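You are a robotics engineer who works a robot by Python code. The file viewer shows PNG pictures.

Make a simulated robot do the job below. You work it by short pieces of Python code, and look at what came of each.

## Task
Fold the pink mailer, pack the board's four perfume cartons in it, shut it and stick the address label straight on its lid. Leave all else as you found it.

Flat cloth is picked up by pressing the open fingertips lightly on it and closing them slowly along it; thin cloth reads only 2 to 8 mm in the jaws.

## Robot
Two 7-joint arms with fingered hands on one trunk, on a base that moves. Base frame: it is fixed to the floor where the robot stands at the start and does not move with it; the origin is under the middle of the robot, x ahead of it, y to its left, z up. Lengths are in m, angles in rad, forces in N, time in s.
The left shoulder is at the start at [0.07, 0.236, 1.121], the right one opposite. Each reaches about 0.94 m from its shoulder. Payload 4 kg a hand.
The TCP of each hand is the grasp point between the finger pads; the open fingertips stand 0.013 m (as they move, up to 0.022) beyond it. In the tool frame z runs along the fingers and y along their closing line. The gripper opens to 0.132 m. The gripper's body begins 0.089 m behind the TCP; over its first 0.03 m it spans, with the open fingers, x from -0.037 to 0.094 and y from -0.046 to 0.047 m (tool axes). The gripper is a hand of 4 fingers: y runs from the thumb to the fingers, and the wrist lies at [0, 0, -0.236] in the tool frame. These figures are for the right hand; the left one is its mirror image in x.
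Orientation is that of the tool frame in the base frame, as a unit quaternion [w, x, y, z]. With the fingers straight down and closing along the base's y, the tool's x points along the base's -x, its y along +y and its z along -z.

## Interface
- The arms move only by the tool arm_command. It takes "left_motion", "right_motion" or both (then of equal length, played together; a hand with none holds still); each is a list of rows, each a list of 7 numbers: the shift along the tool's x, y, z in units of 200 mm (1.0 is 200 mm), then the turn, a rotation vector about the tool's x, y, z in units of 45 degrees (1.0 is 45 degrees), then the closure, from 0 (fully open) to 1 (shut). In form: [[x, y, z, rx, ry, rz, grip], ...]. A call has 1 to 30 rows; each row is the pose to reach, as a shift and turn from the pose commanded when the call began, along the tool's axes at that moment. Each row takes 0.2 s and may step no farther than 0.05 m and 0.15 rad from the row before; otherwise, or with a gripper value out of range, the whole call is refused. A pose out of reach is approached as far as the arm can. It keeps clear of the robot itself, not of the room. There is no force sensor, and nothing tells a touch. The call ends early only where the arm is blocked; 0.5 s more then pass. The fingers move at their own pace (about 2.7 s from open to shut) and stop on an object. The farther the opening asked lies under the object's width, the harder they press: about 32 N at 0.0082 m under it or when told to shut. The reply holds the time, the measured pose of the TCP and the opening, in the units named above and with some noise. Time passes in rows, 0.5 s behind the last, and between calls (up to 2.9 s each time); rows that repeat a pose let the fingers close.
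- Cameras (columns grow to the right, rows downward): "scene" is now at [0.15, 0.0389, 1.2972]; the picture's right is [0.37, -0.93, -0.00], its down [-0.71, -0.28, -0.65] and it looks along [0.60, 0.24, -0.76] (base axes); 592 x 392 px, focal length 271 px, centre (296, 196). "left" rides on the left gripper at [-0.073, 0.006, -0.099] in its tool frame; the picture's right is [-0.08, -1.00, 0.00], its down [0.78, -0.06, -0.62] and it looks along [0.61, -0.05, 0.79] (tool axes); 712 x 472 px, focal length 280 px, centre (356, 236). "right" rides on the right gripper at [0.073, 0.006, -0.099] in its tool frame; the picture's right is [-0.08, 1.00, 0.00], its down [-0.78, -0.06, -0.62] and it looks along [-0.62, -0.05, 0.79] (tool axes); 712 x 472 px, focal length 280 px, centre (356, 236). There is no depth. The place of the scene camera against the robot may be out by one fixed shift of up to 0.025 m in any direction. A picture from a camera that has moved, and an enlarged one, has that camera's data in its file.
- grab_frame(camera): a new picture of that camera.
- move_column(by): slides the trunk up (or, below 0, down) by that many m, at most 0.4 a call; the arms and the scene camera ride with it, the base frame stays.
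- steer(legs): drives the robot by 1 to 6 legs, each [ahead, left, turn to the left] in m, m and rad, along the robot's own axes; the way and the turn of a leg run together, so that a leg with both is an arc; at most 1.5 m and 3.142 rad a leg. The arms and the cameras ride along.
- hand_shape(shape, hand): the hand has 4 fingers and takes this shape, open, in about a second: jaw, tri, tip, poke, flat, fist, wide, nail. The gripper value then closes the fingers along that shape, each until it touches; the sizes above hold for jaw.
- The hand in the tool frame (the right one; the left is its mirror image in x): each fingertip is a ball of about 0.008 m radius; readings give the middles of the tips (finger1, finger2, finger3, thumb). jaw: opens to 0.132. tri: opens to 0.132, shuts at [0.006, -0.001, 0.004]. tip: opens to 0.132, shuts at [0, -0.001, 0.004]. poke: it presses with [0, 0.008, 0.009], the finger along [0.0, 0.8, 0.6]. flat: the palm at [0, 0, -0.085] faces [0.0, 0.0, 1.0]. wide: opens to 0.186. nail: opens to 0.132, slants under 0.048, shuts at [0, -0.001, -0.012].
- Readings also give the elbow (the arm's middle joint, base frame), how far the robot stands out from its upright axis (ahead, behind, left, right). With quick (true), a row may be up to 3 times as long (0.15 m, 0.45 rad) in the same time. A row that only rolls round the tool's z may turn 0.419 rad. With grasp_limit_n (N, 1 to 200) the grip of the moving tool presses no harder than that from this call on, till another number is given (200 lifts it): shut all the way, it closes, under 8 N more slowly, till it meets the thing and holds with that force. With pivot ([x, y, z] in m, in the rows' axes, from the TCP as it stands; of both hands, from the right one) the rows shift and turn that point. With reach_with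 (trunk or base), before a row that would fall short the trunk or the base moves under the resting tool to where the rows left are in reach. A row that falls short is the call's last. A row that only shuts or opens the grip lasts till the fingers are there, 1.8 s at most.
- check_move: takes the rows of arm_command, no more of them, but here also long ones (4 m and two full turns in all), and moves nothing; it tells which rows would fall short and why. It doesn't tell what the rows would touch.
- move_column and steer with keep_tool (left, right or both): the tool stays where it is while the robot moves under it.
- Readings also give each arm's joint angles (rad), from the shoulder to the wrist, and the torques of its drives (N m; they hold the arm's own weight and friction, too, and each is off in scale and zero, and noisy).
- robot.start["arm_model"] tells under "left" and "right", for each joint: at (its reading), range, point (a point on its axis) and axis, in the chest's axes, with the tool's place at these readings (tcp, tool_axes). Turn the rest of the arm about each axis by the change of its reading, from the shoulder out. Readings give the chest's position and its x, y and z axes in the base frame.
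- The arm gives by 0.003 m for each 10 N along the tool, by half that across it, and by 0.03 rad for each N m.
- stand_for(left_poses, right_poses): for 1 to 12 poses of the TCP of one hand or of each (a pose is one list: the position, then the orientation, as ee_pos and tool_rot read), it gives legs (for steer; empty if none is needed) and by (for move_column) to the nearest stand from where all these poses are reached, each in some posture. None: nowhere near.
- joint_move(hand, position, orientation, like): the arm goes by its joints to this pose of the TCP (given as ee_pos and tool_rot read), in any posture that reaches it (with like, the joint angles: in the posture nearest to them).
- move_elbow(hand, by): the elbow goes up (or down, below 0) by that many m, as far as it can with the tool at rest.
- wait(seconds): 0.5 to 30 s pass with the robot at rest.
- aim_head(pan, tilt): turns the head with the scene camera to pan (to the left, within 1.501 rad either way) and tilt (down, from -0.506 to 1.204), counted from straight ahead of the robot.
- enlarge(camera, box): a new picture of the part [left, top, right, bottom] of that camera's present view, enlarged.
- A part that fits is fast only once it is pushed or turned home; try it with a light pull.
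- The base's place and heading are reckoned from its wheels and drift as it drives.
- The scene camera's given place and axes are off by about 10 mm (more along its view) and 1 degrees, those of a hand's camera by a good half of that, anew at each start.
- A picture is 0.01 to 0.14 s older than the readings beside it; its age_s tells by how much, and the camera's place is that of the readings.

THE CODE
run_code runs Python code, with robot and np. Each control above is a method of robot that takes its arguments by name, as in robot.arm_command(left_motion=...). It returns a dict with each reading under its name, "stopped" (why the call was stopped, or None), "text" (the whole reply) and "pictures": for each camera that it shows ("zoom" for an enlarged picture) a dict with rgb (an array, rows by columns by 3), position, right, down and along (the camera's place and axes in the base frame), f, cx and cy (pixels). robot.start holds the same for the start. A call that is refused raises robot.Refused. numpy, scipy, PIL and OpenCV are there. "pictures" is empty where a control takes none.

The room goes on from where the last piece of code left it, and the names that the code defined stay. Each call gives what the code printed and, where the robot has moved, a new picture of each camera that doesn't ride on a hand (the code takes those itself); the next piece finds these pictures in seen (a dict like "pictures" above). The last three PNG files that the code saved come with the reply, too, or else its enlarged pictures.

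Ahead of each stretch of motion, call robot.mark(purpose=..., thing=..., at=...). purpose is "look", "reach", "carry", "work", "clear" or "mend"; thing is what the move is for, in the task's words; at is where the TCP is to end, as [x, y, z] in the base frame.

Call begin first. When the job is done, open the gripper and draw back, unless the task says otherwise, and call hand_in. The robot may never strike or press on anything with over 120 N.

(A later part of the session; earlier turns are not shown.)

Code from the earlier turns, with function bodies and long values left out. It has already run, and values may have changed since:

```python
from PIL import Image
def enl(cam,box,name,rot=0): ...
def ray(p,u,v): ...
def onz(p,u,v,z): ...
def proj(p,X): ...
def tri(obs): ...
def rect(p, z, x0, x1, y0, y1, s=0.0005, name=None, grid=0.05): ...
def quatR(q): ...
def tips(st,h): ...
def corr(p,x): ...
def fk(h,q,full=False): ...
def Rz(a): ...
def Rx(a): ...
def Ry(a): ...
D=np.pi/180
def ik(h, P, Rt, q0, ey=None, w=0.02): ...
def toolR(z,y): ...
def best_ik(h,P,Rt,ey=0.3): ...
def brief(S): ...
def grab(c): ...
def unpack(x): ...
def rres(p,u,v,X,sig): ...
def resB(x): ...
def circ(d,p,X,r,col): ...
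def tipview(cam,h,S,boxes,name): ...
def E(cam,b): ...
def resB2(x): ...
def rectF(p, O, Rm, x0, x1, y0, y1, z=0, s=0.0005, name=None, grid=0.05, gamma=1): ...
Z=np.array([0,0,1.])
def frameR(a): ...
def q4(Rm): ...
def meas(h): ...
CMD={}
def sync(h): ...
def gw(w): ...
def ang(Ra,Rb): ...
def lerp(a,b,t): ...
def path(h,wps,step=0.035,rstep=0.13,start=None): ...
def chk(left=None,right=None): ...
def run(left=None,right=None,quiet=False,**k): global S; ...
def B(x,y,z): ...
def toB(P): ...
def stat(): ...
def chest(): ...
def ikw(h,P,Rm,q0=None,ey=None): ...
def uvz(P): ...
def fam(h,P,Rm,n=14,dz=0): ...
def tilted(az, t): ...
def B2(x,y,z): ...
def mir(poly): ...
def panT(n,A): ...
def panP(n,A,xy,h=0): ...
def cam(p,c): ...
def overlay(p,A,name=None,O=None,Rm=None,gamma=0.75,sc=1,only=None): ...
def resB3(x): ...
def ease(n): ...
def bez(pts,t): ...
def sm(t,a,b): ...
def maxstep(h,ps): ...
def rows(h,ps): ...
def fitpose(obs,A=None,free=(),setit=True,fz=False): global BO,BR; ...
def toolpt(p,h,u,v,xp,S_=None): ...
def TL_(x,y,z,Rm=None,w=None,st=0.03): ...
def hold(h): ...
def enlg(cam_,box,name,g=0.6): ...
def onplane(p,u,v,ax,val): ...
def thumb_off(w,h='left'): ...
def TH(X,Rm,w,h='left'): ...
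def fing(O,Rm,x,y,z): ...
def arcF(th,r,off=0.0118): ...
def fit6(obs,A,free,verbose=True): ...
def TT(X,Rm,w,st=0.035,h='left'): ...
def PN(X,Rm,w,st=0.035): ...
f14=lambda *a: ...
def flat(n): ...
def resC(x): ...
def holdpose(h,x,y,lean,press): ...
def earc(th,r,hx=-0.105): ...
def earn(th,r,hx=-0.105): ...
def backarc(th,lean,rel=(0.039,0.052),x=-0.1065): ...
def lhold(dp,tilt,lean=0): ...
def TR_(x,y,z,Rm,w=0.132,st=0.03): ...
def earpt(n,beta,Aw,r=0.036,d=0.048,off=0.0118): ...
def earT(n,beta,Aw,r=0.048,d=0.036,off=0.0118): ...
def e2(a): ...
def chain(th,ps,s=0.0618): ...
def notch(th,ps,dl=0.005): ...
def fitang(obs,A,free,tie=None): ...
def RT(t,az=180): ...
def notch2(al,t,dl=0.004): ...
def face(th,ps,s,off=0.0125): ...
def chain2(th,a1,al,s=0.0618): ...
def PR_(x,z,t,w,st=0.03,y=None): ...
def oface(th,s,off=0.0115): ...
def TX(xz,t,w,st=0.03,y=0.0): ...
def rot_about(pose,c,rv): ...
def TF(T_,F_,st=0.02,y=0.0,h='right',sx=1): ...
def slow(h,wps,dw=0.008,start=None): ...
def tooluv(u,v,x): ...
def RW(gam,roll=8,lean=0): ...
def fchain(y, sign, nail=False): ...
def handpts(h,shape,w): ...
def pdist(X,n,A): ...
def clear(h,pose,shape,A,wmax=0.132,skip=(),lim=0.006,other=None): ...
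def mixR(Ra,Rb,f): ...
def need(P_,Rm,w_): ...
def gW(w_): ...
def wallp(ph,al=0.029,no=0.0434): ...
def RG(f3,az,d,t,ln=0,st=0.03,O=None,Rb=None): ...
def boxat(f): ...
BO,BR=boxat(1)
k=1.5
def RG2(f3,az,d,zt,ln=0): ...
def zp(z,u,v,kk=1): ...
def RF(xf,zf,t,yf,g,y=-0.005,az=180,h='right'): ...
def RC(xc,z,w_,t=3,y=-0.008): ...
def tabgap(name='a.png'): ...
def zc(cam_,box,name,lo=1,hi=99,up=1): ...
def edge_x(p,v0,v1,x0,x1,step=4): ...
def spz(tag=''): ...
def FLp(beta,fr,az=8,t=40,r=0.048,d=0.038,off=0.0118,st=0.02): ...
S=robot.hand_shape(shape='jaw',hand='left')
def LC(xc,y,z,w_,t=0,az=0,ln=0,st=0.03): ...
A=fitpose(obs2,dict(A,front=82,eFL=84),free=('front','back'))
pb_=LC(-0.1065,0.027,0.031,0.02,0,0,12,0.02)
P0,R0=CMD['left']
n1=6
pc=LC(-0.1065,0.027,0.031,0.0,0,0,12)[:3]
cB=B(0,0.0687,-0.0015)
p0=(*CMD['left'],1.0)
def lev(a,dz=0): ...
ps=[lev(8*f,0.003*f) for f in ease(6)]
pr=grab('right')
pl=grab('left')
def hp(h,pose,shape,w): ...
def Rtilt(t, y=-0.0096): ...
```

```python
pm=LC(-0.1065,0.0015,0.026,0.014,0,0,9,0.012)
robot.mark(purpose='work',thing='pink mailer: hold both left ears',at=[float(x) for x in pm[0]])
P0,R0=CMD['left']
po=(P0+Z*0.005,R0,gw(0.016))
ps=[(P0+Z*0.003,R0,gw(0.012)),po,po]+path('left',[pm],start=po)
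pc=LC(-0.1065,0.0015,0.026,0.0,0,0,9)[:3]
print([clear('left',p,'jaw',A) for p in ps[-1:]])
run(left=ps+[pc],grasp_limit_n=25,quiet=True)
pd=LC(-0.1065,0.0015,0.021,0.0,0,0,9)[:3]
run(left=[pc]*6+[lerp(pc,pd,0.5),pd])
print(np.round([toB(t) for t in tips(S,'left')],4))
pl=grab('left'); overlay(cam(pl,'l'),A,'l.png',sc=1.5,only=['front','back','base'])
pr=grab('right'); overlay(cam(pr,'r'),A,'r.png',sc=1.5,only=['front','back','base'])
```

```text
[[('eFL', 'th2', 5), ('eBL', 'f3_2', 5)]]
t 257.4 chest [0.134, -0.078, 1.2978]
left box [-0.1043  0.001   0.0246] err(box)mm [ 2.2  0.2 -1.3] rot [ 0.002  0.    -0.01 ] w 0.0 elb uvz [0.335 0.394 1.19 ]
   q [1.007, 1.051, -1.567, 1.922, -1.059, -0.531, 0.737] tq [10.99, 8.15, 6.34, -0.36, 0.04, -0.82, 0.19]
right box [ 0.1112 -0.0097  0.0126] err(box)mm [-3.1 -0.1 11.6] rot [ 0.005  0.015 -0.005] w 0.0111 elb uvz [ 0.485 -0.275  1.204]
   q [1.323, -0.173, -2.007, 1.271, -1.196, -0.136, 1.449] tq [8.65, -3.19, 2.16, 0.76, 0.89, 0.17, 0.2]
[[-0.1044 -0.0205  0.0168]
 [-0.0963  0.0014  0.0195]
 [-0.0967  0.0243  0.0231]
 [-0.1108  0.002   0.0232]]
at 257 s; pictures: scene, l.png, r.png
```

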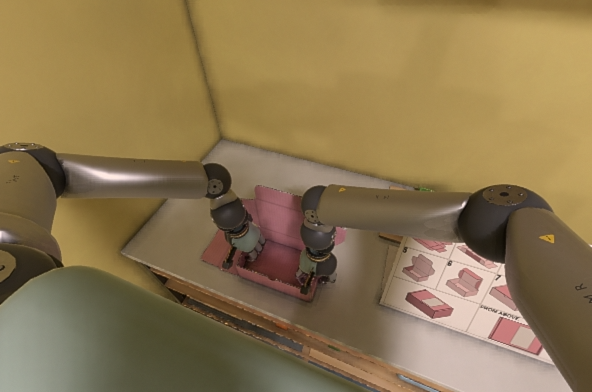

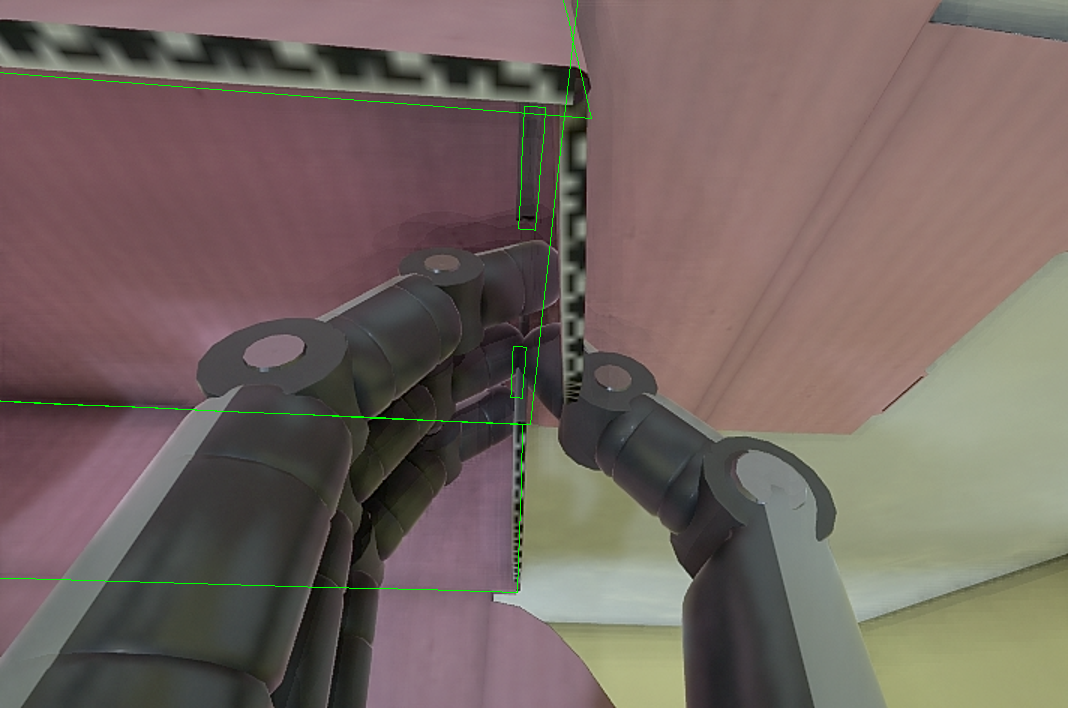

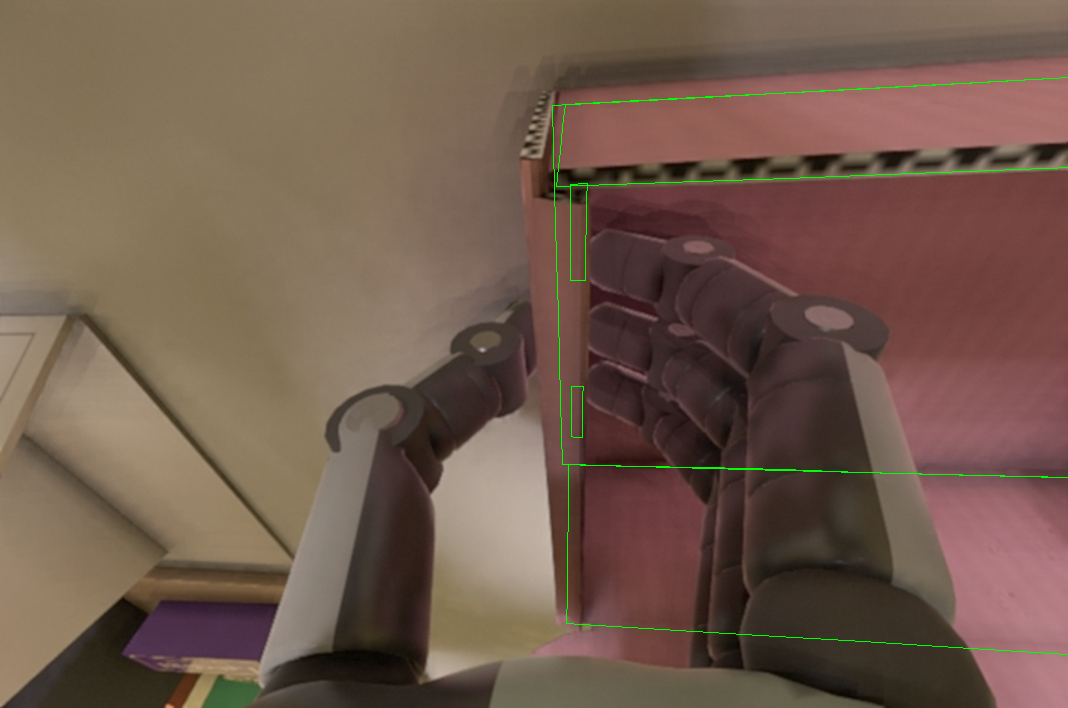

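```python
def RFp(xf,y,zf,w_,t=0,ln=0,st=0.03,az=180,xo=0.0):
    # pose from the middle finger's tip centre
    Rm=BR@Rx(ln*D)@tilted(az,t); return (B(xf,y,zf)-Rm@np.array([xo,w_/2+0.008,0.005]),Rm,gw(w_),st)
ph=RFp(0.098,-0.02,0.088,0.05,0,8)
robot.mark(purpose='reach',thing='pink mailer: top of the right double wall',at=[float(x) for x in ph[0]])
ps=[RC(0.112,0.006,0.008,-5,-0.0096),RC(0.112,0.013,0.02,-4,-0.0096),RC(0.112,0.015,0.034,-3,-0.0096),RC(0.112,0.018,0.048,-2,-0.0096),RC(0.112,0.024,0.06,-1,-0.0096),RC(0.112,0.036,0.066,0,-0.0096)]
ps+=path('right',[RFp(0.076,-0.012,0.07,0.06,0,3,0.02),ph],start=ps[-1])
run(right=ps,grasp_limit_n=200)
print(np.round([toB(t) for t in tips(S,'right')],4))
pr=grab('right'); overlay(cam(pr,'r'),A,'r.png',sc=1.5,only=['front','back','base'])
pl=grab('left'); overlay(cam(pl,'l'),A,'l.png',sc=1.5,only=['front','back','base'])
```

```text
t 259.7 chest [0.1366, -0.077, 1.2972]
left box [-0.1065  0.0024  0.0228] err(box)mm [-0.   1.6 -3.1] rot [-0.001  0.005 -0.003] w 0.0 elb uvz [0.335 0.395 1.192]
   q [1.005, 1.051, -1.569, 1.922, -1.059, -0.536, 0.742] tq [11.3, 6.45, 6.88, 1.74, 0.1, -0.1, 0.03]
right box [ 0.1301 -0.0201  0.0929] err(box)mm [-0.9  0.6 -0.1] rot [ 0.008  0.002 -0.002] w 0.0591 elb uvz [ 0.504 -0.324  1.263]
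   q [1.499, -0.03, -1.953, 1.726, -1.227, -0.276, 1.735] tq [18.68, -1.02, 8.09, 1.63, -0.34, -0.02, 0.17]
[[ 0.0862 -0.0415  0.0836]
 [ 0.0878 -0.0193  0.0877]
 [ 0.0865  0.0035  0.0911]
 [ 0.1634 -0.0196  0.0894]]
at 260 s; pictures: scene, r.png, l.png
```

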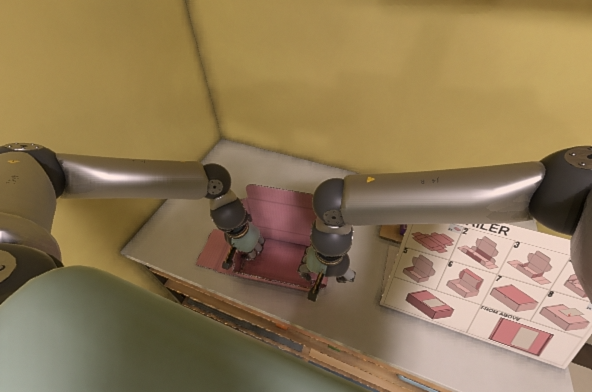

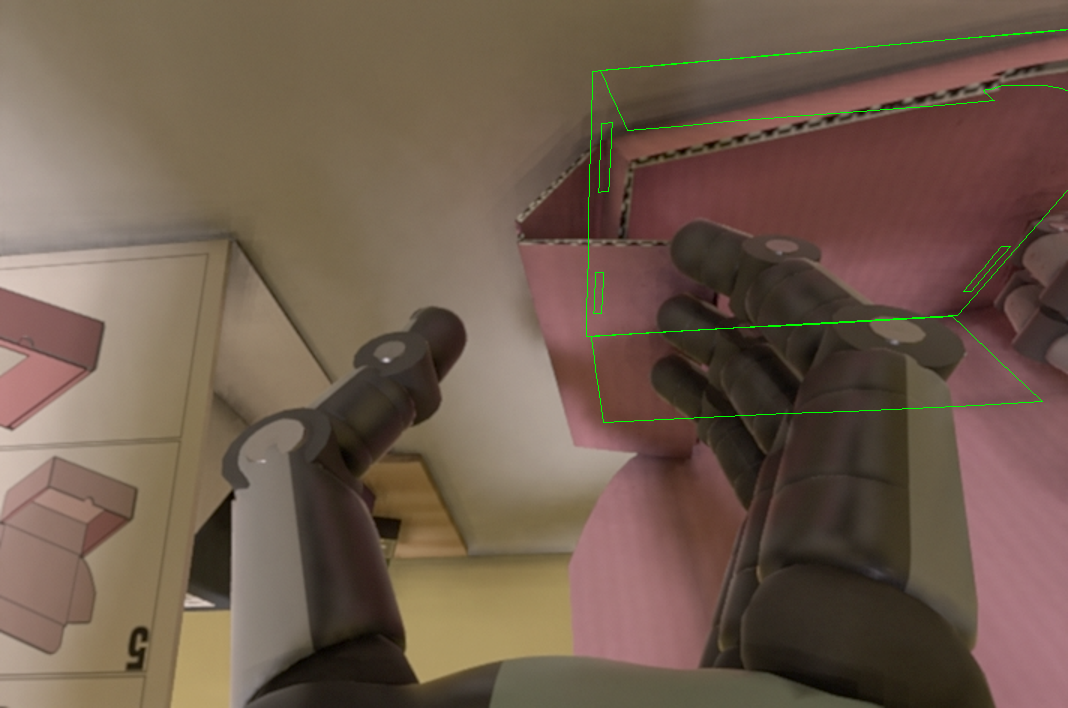

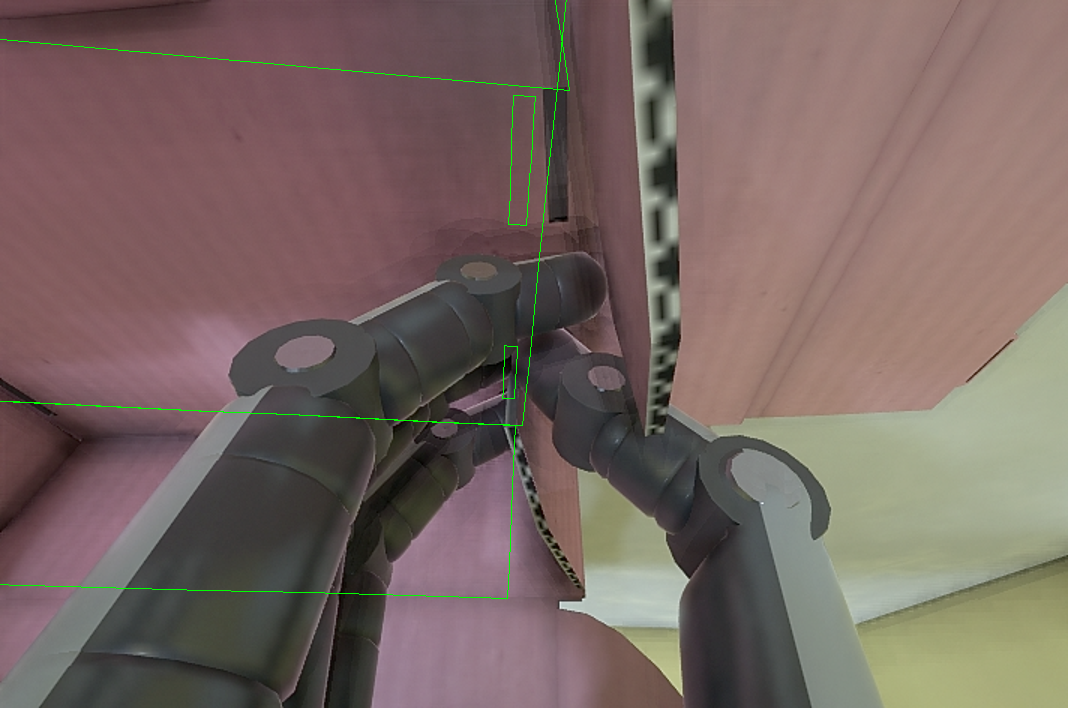

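```python
psn=enlg('scene',[190,170,370,310],'s.png',0.7)
Image.fromarray(np.clip((pr['rgb']/255.)**0.6*255,0,255).astype(np.uint8)).resize((1068,708),Image.BICUBIC).save('r.png')
print(np.round([toB(t) for t in tips(S,'left')],4))
prc=cam(pr,'r'); plc=cam(pl,'l')
obs=[('wFR',prc,631/k,162/k),('nR',prc,1000/k,80/k),(('oR',(0.170,-0.0697)),prc,520/k,218/k),(('iR',(0.176,-0.0657)),prc,523/k,241/k),(('iR',(0.176,0.0657)),prc,577/k,446/k),('iBR',prc,690/k,457/k),
 (('base',(-0.1015,-0.0225)),plc,558/k,221/k),('hL',plc,562/k,601/k),(('oL',(-0.170,0.0697)),plc,742/k,422/k),('iBL',plc,932/k,409/k),(('oR',(0.108,-0.0697)),prc,590/k,152/k)]
A2=fitpose(obs,dict(A,oR=65,sR=20,iR=95),free=('front','back','oR','sR','iR'),setit=False)
```

```text
[[-0.1144 -0.0203  0.0198]
 [-0.0977  0.0021  0.0189]
 [-0.1046  0.0254  0.0234]
 [-0.1115  0.0027  0.0219]]
pose uvz [0.541 0.08  0.753] yaw rel table 8.9 shift(box) [-13.7  11.8   0. ] {'front': 73.1, 'back': 83.9, 'oR': 55.6, 'sR': 36.9, 'iR': 71.3} res mm [0.3 0.5 2.7 1.5 0.7 1.3 1.  1.  2.3 2.9 5.4]
at 260 s; pictures: s.png, r.png
```

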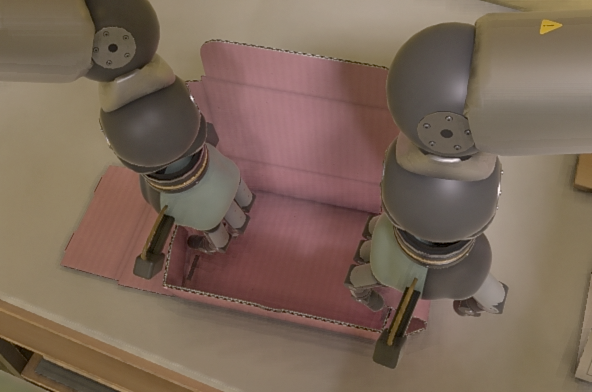

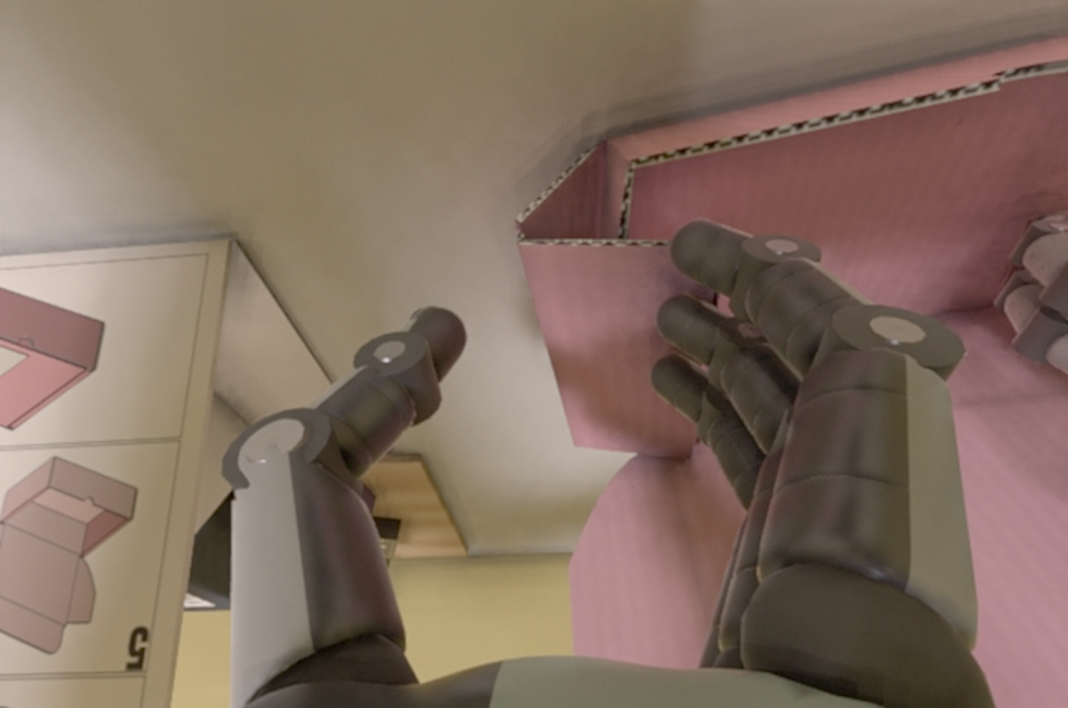

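```python
A=fitpose(obs[:-1],dict(A,oR=65,sR=20,iR=95),free=('front','back','oR','sR','iR'))
A.update(eFR=80,eBR=80)
overlay(prc,A,'r.png',sc=1.5); overlay(plc,A,'l.png',sc=1.5,only=['front','back','base','oL','iL','lid'])
def RTh(x,y,z,az,t,w_,ln=0,ly=0,st=0.03):
    Rm=BR@Rx(ln*D)@Ry(ly*D)@tilted(az,t); return (TH(B(x,y,z),Rm,w_,'right'),Rm,gw(w_),st)
def rtips(p,w_):
    return np.round([toB(p[0]+p[1]@np.array(o)) for o in ((0.023,w_/2+0.008,0.005),(0,w_/2+0.008,0.005),(-0.023,w_/2+0.008,0.005),(0,-w_/2-0.0105,0.004))],4)
q=S['right_joint angles']
for az,t,w_,ly in ((240,-12,0.075,0),(240,-14,0.075,10),(235,-16,0.075,15)):
    p=RTh(0.103,-0.009,0.0723,az,t,w_,0,ly); q,ep,er,pts=ikw('right',p[0],p[1],q)
    print(az,t,ly,rtips(p,w_).tolist(),np.round(q,2),round(ep,4),uvz(pts[3]))
    print(clear('right',p[:3],'jaw',dict(A,front=90,back=90,oR=90,sR=90,iR=66,eFR=90,eBR=90)))
```

```text
pose uvz [0.54  0.081 0.753] yaw rel table 8.6 shift(box) [-14.7  11.5   0. ] {'front': 73.4, 'back': 84.9, 'oR': 55.2, 'sR': 32.0, 'iR': 76.1} res mm [1.1 1.5 1.8 0.8 1.3 1.1 1.2 0.3 1.7 2.4]
240 -12 0 [[0.0773, -0.0995, 0.0519], [0.0574, -0.088, 0.0519], [0.0375, -0.0765, 0.0519], [0.103, -0.009, 0.0723]] [ 1.45 -0.3  -2.01  1.44 -1.26 -0.24  0.57] 0.0 [ 0.482 -0.233  1.244]
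[('front', 'f3_2', -3), ('oR', 'th2', 0), ('sR', 'th2', -4), ('iR', 'th2', -2)]
240 -14 10 [[0.074, -0.0989, 0.0535], [0.0544, -0.0874, 0.0569], [0.0347, -0.0759, 0.0604], [0.103, -0.009, 0.0723]] [ 1.41 -0.14 -1.95  1.6  -1.16 -0.38  0.54] 0.0 [ 0.496 -0.286  1.232]
[('front', 'f3_2', -4), ('oR', 'th2', 0), ('sR', 'th2', -4), ('iR', 'th2', -2)]
235 -16 15 [[0.0646, -0.0956, 0.0549], [0.0464, -0.0824, 0.0598], [0.0282, -0.0692, 0.0647], [0.103, -0.009, 0.0723]] [ 1.39 -0.09 -1.92  1.62 -1.14 -0.43  0.6 ] 0.0 [ 0.497 -0.3    1.224]
[('front', 'f3_2', -6), ('oR', 'th2', 0), ('sR', 'th2', -4), ('iR', 'th2', -2)]
at 260 s; pictures: r.png, l.png
```

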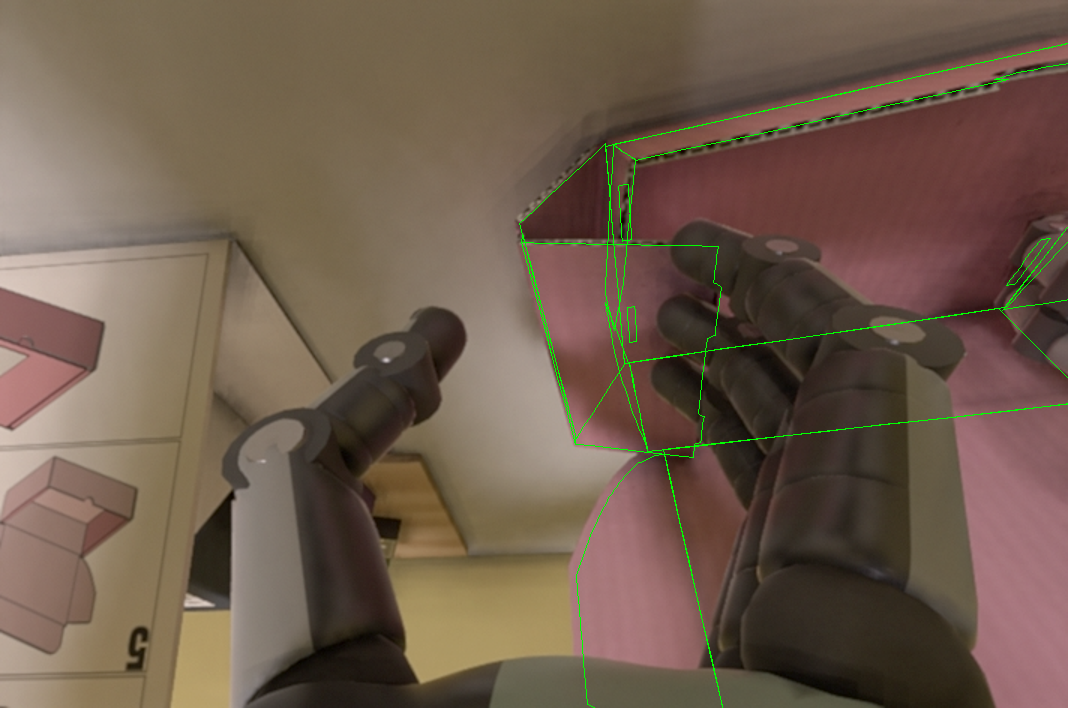

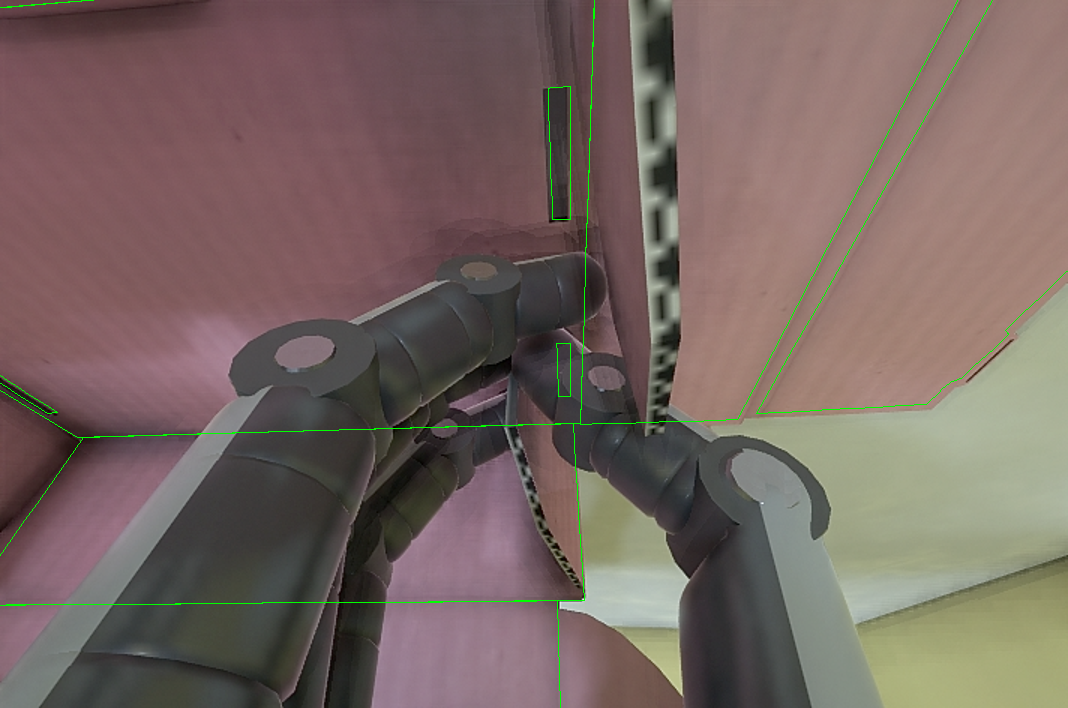

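```python
print(np.round([toB(t) for t in tips(S,'left')],4), toB(CMD['left'][0]))
A.update(eFL=85,eBL=100)
wS=0.075
rs=RTh(0.163,-0.034,0.054,240,-12,wS,st=0.02)
robot.mark(purpose='mend',thing='pink mailer: re-take the sprung right side',at=[float(x) for x in rs[0]])
psr=path('right',[RTh(0.172,-0.04,0.098,212,-4,0.07,st=0.03),RTh(0.168,-0.038,0.082,238,-11,wS,st=0.02),rs])
print([clear('right',p,'jaw',A) for p in psr]); print(rtips(rs,wS))
P0,R0=CMD['left']
pg=LC(-0.110,0.033,0.029,0.042,0,0,9,0.012)
psl=[(P0+Z*0.003,R0,gw(0.012)),(P0+Z*0.004,R0,gw(0.024)),(P0+Z*0.005,R0,gw(0.036)),(P0+Z*0.005,R0,gw(0.046))]
psl+=path('left',[pg],start=psl[-1])
print([clear('left',p,'jaw',dict(A,back=76,eBL=72)) for p in psl[3:]],len(psl),len(psr))
run(left=psl,right=psr)
pr=grab('right'); prc=cam(pr,'r'); overlay(prc,A,'r.png',sc=1.5,only=['front','back','base','oR','sR','iR'])
pl=grab('left'); plc=cam(pl,'l'); overlay(plc,dict(A,back=76,eBL=72),'l.png',sc=1.5,only=['front','back','base','eBL','oL','iL'])
```

```text
[[-0.1032 -0.0177  0.0197]
 [-0.0836  0.0022  0.0189]
 [-0.0872  0.0263  0.0234]
 [-0.0971  0.0047  0.0218]] [-0.0924  0.002   0.0259]
[[], [], [], [], [('iR', 'f3_2', 5)], [], [], [], [('front', 'f3_2', 4)], [], [], []]
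[[ 0.1373 -0.1245  0.0336]
 [ 0.1174 -0.113   0.0336]
 [ 0.0975 -0.1015  0.0336]
 [ 0.163  -0.034   0.054 ]]
[[('eBL', 'th2', -6)], [('eBL', 'th2', -6)], [('eBL', 'th2', 1)], []] 7 12
t 263.6 chest [0.1373, -0.0754, 1.2931]
left box [-0.1103  0.0337  0.03  ] err(box)mm [-0.3  1.5 -4. ] rot [-0.007  0.01  -0.002] w 0.042 elb uvz [0.342 0.395 1.194]
   q [1.061, 1.042, -1.56, 1.85, -1.114, -0.48, 0.853] tq [13.37, 5.87, 8.12, 2.52, 0.18, 0.08, 0.01]
right box [ 0.1373 -0.0761  0.0475] err(box)mm [-1.8 -0.7 -0.5] rot [ 0.001  0.    -0.005] w 0.0742 elb uvz [ 0.498 -0.264  1.265]
   q [1.539, -0.204, -2.159, 1.696, -1.131, -0.265, 0.705] tq [17.35, 0.42, 6.89, 1.58, -0.5, -0.04, 0.31]
at 264 s; pictures: scene, r.png, l.png
```

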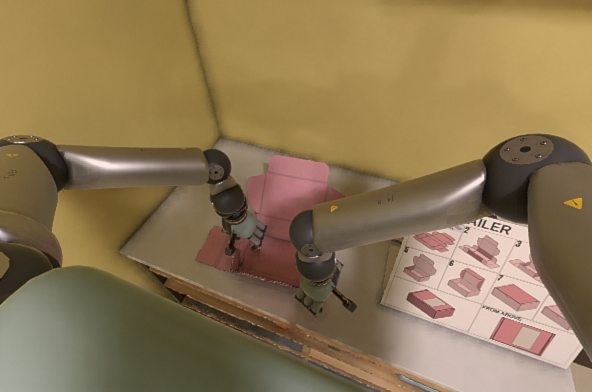

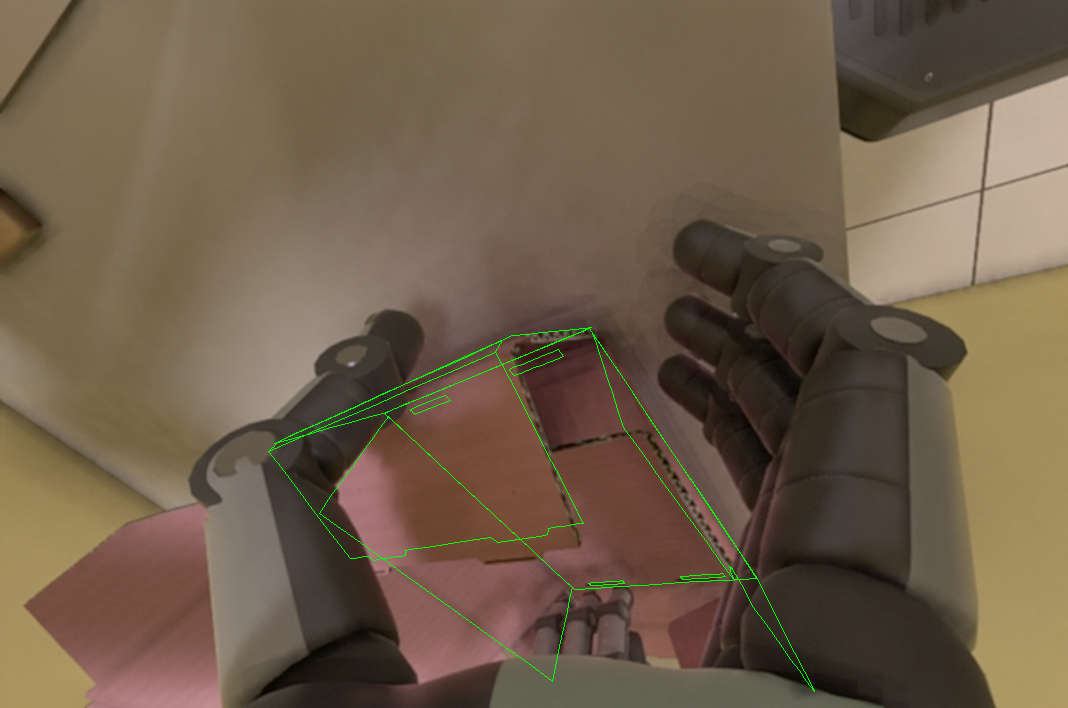

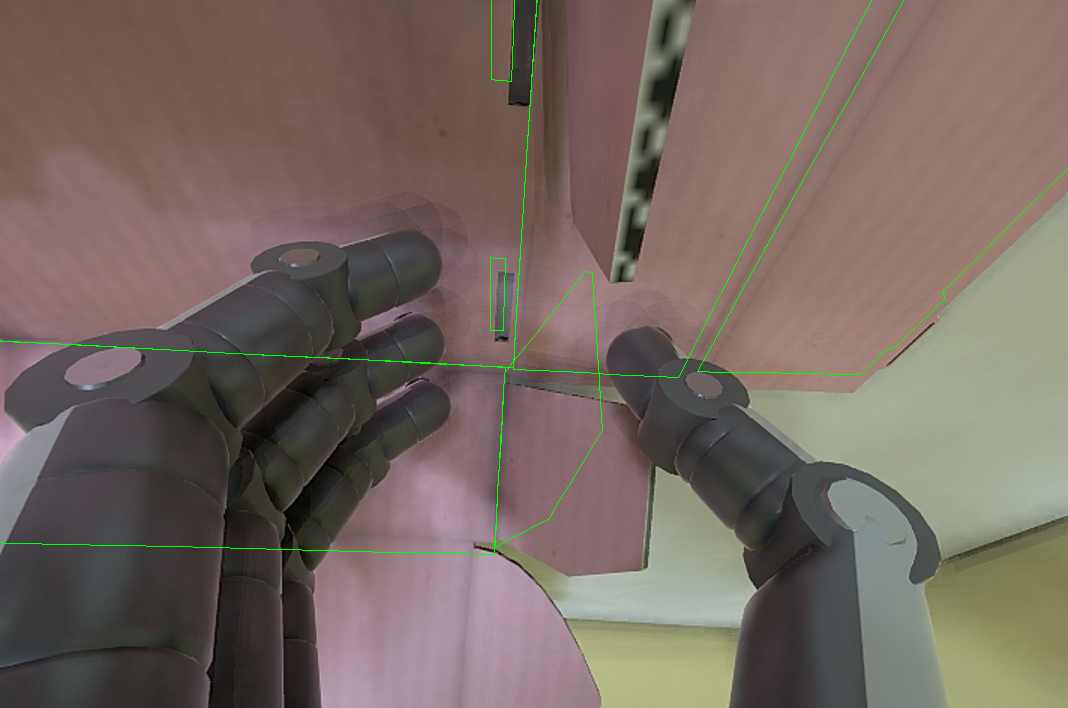

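```python
psn=enlg('scene',[185,145,365,315],'s.png',0.7); psc=cam(psn,'s')
obs=[(('base',(-0.1015,-0.0225)),plc,519/k,104/k),(('base',(-0.1015,0.0505)),plc,502/k,341/k),('eBL1',plc,647/k,567/k),('eBL2',plc,568/k,575/k),('hL',plc,476/k,543/k),('iBL',plc,855/k,392/k),
 ('wFR',prc,645/k,432/k),('iFR',prc,580/k,546/k),(('iR',(0.176,-0.0657)),prc,513/k,352/k),('fR',prc,25/k,605/k),('cFR',prc,597/k,333/k),(('eFL',(-0.169,-0.1125)),plc,623/k,281/k)]
A=fitpose(obs,dict(A,back=50,eBL=65,lid=-2),free=('front','back','oR','sR','iR','eBL','eFL','lid'))
overlay(prc,A,'r.png',sc=1.5); overlay(plc,A,'l.png',sc=1.5)
```

```text
pose uvz [0.542 0.084 0.753] yaw rel table 7.1 shift(box) [-2.9  2.1  0. ] {'front': 69.9, 'back': 47.9, 'oR': 50.8, 'sR': 74.6, 'iR': 26.1, 'eBL': 55.1, 'eFL': 80.8, 'lid': -3.6} res mm [0.4 0.3 1.1 1.  0.3 2.2 0.6 0.5 0.4 0.7 2.1 0.1]
at 264 s; pictures: s.png, r.png, l.png
```

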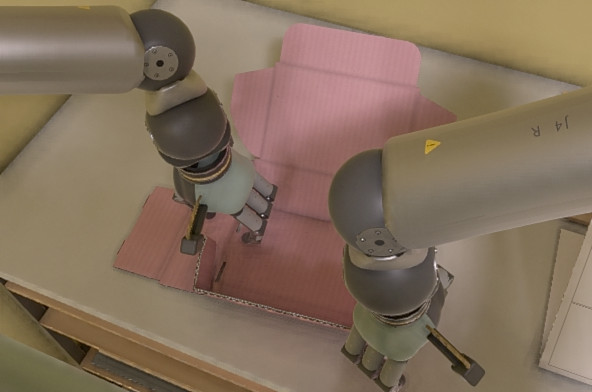

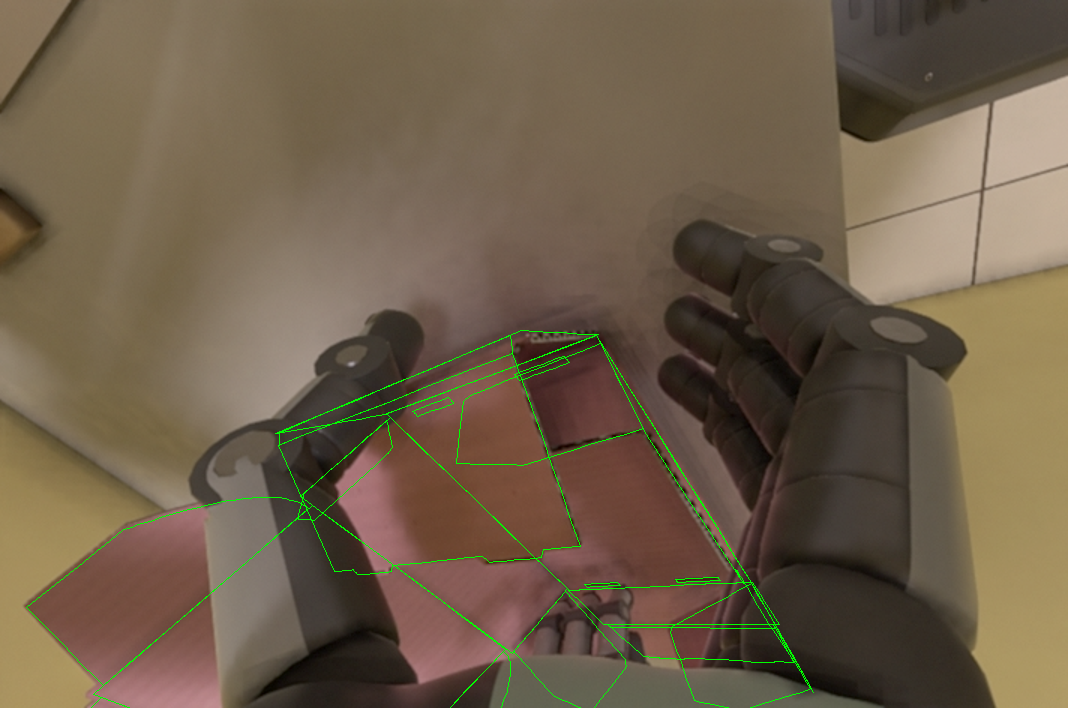

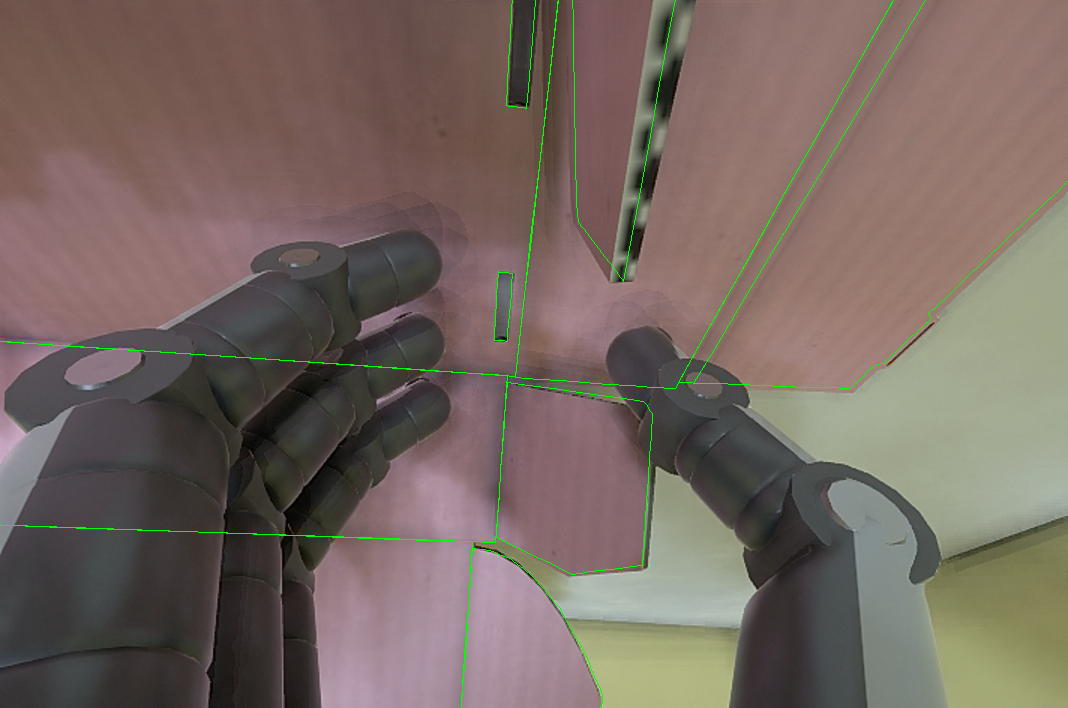

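```python
pz=enlg('right',[170,280,330,410],'z0.png',0.55)
overlay(cam(pz,'r'),dict(A,eBR=80),'z1.png',only=['eBR','iR','back','oR'],gamma=0.55)
for b in (60,75,90): print(b,np.round(panP('eBR',dict(A,eBR=b),[(0.169,0.0741),(0.169,0.1127),(0.1443,0.1255)]),3).tolist())
print(np.round(panP('iR',A,[(0.176,0.0657),(0.2377,0.0628)]),3))
print(np.round([toB(t) for t in tips(S,'left')],4))
```

```text
60 [[0.137, 0.031, 0.041], [0.137, 0.057, 0.07], [0.125, 0.081, 0.065]]
75 [[0.121, 0.026, 0.046], [0.121, 0.052, 0.074], [0.115, 0.078, 0.068]]
90 [[0.105, 0.025, 0.047], [0.105, 0.051, 0.076], [0.105, 0.077, 0.069]]
[[0.144 0.066 0.053]
 [0.089 0.063 0.083]]
[[-0.0787  0.0077  0.0211]
 [-0.079   0.0308  0.0246]
 [-0.0807  0.0532  0.0274]
 [-0.1394  0.0286  0.0261]]
at 264 s; pictures: z0.png, z1.png
```

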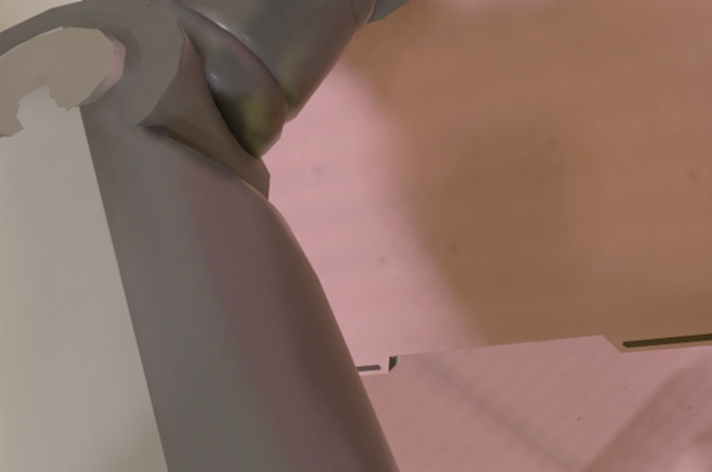

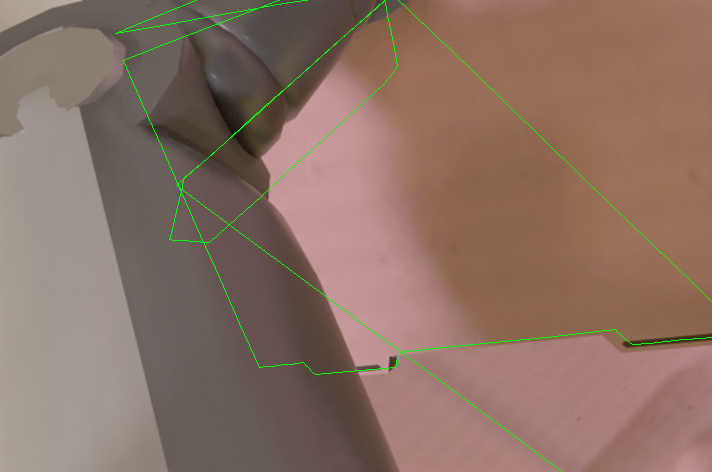

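```python
cB=B(0,0.0687,-0.0015)
def LB(th,w_,xc=-0.105,dz=0.004,r=0.040,d=0.018,st=0.02):
    p=LC(xc,0.0687-r,d-0.0015,w_,0,0,20)[:3]; p=rot_about(p,cB,-(90-th)*D*BR[:,0]); return (p[0]+Z*dz,p[1],p[2],st)
g1=LB(48,0.072,-0.113); g2=LB(48,0.012,-0.105)
w0=LC(-0.114,0.033,0.034,0.076,0,0,0,0.02)
psl=slow('left',[w0,g1,g2],dw=0.011)
q=S['left_joint angles']
for p in psl:
    q,ep,er,pts=ikw('left',p[0],p[1],q); print(np.round(toB(p[0]),3),round((1-p[2])*132),clear('left',p,'jaw',A),round(ep,4),uvz(pts[3]))
```

```text
[-0.109  0.029  0.035] 50 [('eBL', 'th2', -4)] 0.0 [0.359 0.392 1.218]
[-0.111  0.03   0.036] 59 [('eBL', 'th2', -1)] 0.0 [0.367 0.388 1.224]
[-0.112  0.032  0.038] 67 [('eBL', 'th2', 3)] 0.0 [0.375 0.383 1.229]
[-0.114  0.033  0.039] 76 [] 0.0 [0.382 0.378 1.234]
[-0.114  0.04   0.042] 75 [] 0.0 [0.411 0.355 1.247]
[-0.113  0.046  0.045] 73 [] 0.0 [0.439 0.324 1.254]
[-0.113  0.053  0.047] 72 [('eBL', 'th1', 6)] 0.0 [0.466 0.284 1.255]
[-0.112  0.053  0.047] 62 [('eBL', 'th1', 1)] 0.0 [0.466 0.284 1.255]
[-0.11   0.053  0.047] 52 [('eBL', 'th1', -3)] 0.0 [0.467 0.283 1.255]
[-0.109  0.053  0.047] 42 [('eBL', 'th2', -8)] 0.0 [0.467 0.282 1.255]
[-0.108  0.053  0.047] 32 [('eBL', 'th1', -11)] 0.0 [0.468 0.282 1.255]
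[-0.106  0.053  0.047] 22 [('eBL', 'th1', -11)] 0.0 [0.468 0.281 1.255]
[-0.105  0.053  0.047] 12 [('eBL', 'th1', -8)] 0.0 [0.468 0.28  1.255]
at 264 s; pictures: none, as the robot has not moved
```

```python
robot.mark(purpose='mend',thing='pink mailer: back-left ear (lever for the back wall)',at=[float(x) for x in g2[0]])
gc=LB(48,0.0,-0.105)[:3]
run(left=psl+[gc]*3,grasp_limit_n=200)
print(np.round([toB(t) for t in tips(S,'left')],4))
pl=grab('left'); plc=cam(pl,'l'); overlay(plc,dict(A,eBL=90),'l.png',sc=1.5)
pr=grab('right'); prc=cam(pr,'r'); overlay(prc,A,'r.png',sc=1.5,only=['front','back','base','oR','sR','iR'])
```

```text
t 268.3 chest [0.1378, -0.075, 1.2921]
left box [-0.1039  0.0558  0.0418] err(box)mm [ 1.1  3.  -5.5] rot [-0.004  0.007 -0.002] w 0.0013 elb uvz [0.459 0.283 1.231]
   q [1.405, 0.609, -1.997, 1.145, -1.347, 0.321, 0.654] tq [19.87, 1.6, 6.62, -1.09, -0.72, 0.41, -0.07]
right box [ 0.1423 -0.0745  0.0476] err(box)mm [-1.7 -0.8 -0.4] rot [ 0.001  0.    -0.005] w 0.0742 elb uvz [ 0.495 -0.265  1.265]
   q [1.539, -0.206, -2.159, 1.696, -1.133, -0.265, 0.707] tq [17.19, 0.04, 7.09, 1.89, -0.57, -0.07, 0.2]
[[-0.1003  0.0334  0.0465]
 [-0.0997  0.0529  0.0373]
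 [-0.0973  0.0766  0.0294]
 [-0.1127  0.0549  0.0398]]
at 268 s; pictures: scene, l.png, r.png
```

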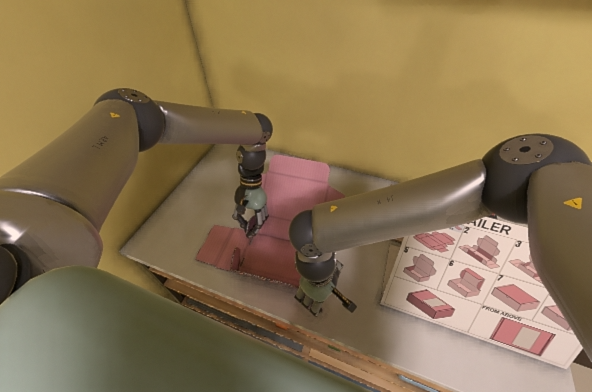

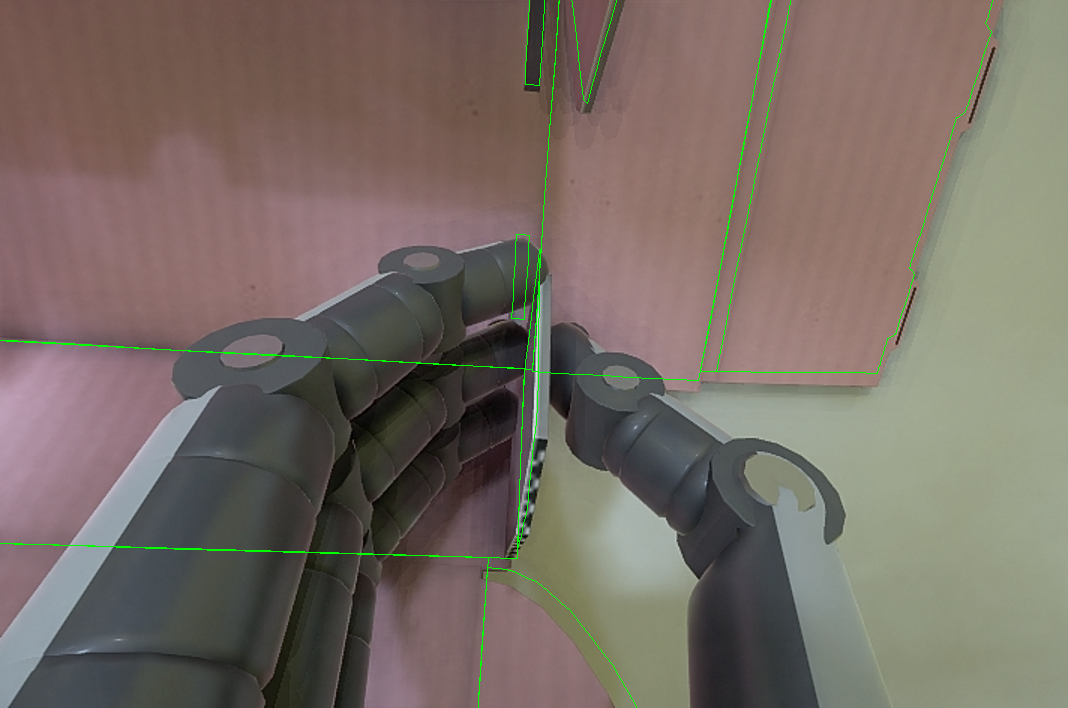

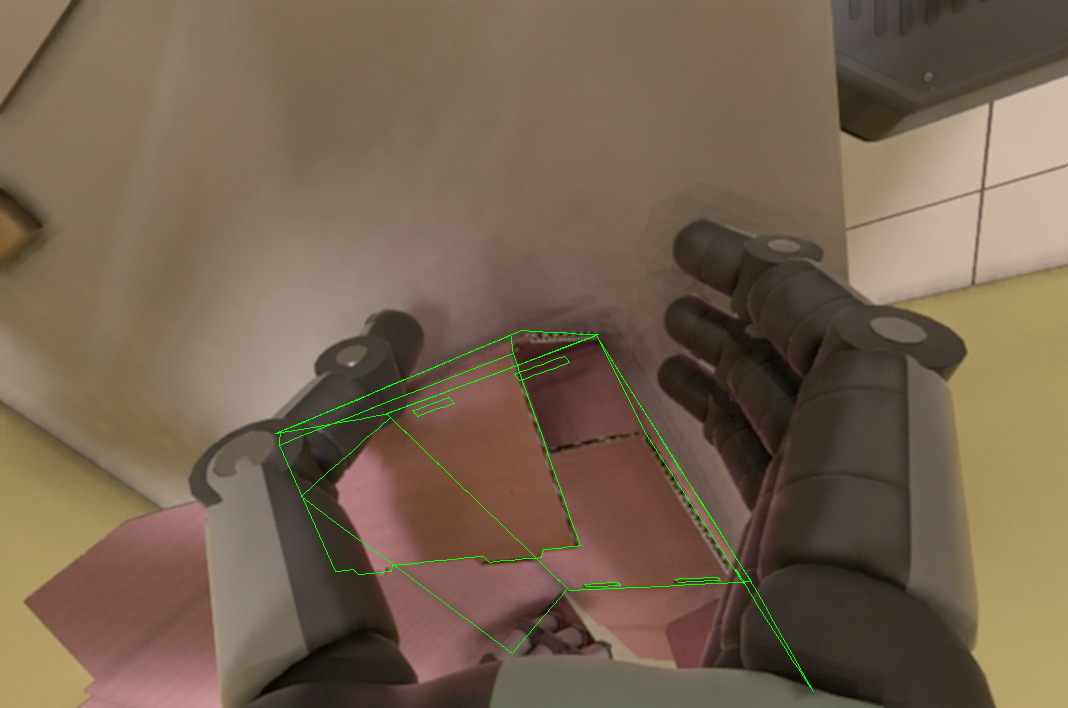

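```python
Pm,Rmm=meas('left'); e0=CMD['left'][0]-Pm
def lev(f,press=0):
    p=rot_about((Pm,CMD['left'][1],1.0),cB,42*f*D*BR[:,0]); return (p[0]+e0*(1-f)+(BR@np.array([0,-0.0015,0.003]))*f-Z*press,p[1],1.0)
ps=[lev(0)]*2+[lev(f) for f in ease(10)]+[lev(1,0.004),lev(1,0.009)]
robot.mark(purpose='work',thing='pink mailer: stand back wall upright by its ear',at=[float(x) for x in ps[-1][0]])
print(maxstep('left',ps),clear('left',lev(1),'jaw',dict(A,back=90,eBL=90)))
run(left=ps)
print(np.round([toB(t) for t in tips(S,'left')],4))
A.update(back=90,eBL=90)
pl=grab('left'); plc=cam(pl,'l'); overlay(plc,A,'l.png',sc=1.5)
pr=grab('right'); prc=cam(pr,'r'); overlay(prc,A,'r.png',sc=1.5,only=['front','back','base','oR','sR','iR','fR'])
```

```text
(np.float64(0.0050000000000000044), np.float64(0.10848966630396757)) [('base', 'f1_2', 4), ('eBL', 'th2', -4)]
t 271.4 chest [0.1354, -0.0771, 1.2901]
left box [-0.1046  0.0282  0.0199] err(box)mm [-0.7 -0.5  3.8] rot [-0.004 -0.002  0.005] w 0.0016 elb uvz [0.35  0.397 1.233]
   q [1.335, 1.059, -2.063, 1.97, -0.705, -0.634, 0.841] tq [7.06, 1.0, 3.28, 0.81, 0.2, 1.01, -0.19]
right box [ 0.1426 -0.0754  0.0475] err(box)mm [-1.4 -1.7 -0.5] rot [ 0.003  0.001 -0.005] w 0.0742 elb uvz [ 0.497 -0.268  1.263]
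   q [1.543, -0.202, -2.155, 1.696, -1.133, -0.26, 0.705] tq [16.64, -1.15, 7.01, 0.94, -0.39, -0.04, 0.22]
[[-0.1018  0.0076  0.0093]
 [-0.0996  0.0298  0.0161]
 [-0.0995  0.0512  0.024 ]
 [-0.1133  0.0288  0.0178]]
at 271 s; pictures: scene, l.png, r.png
```

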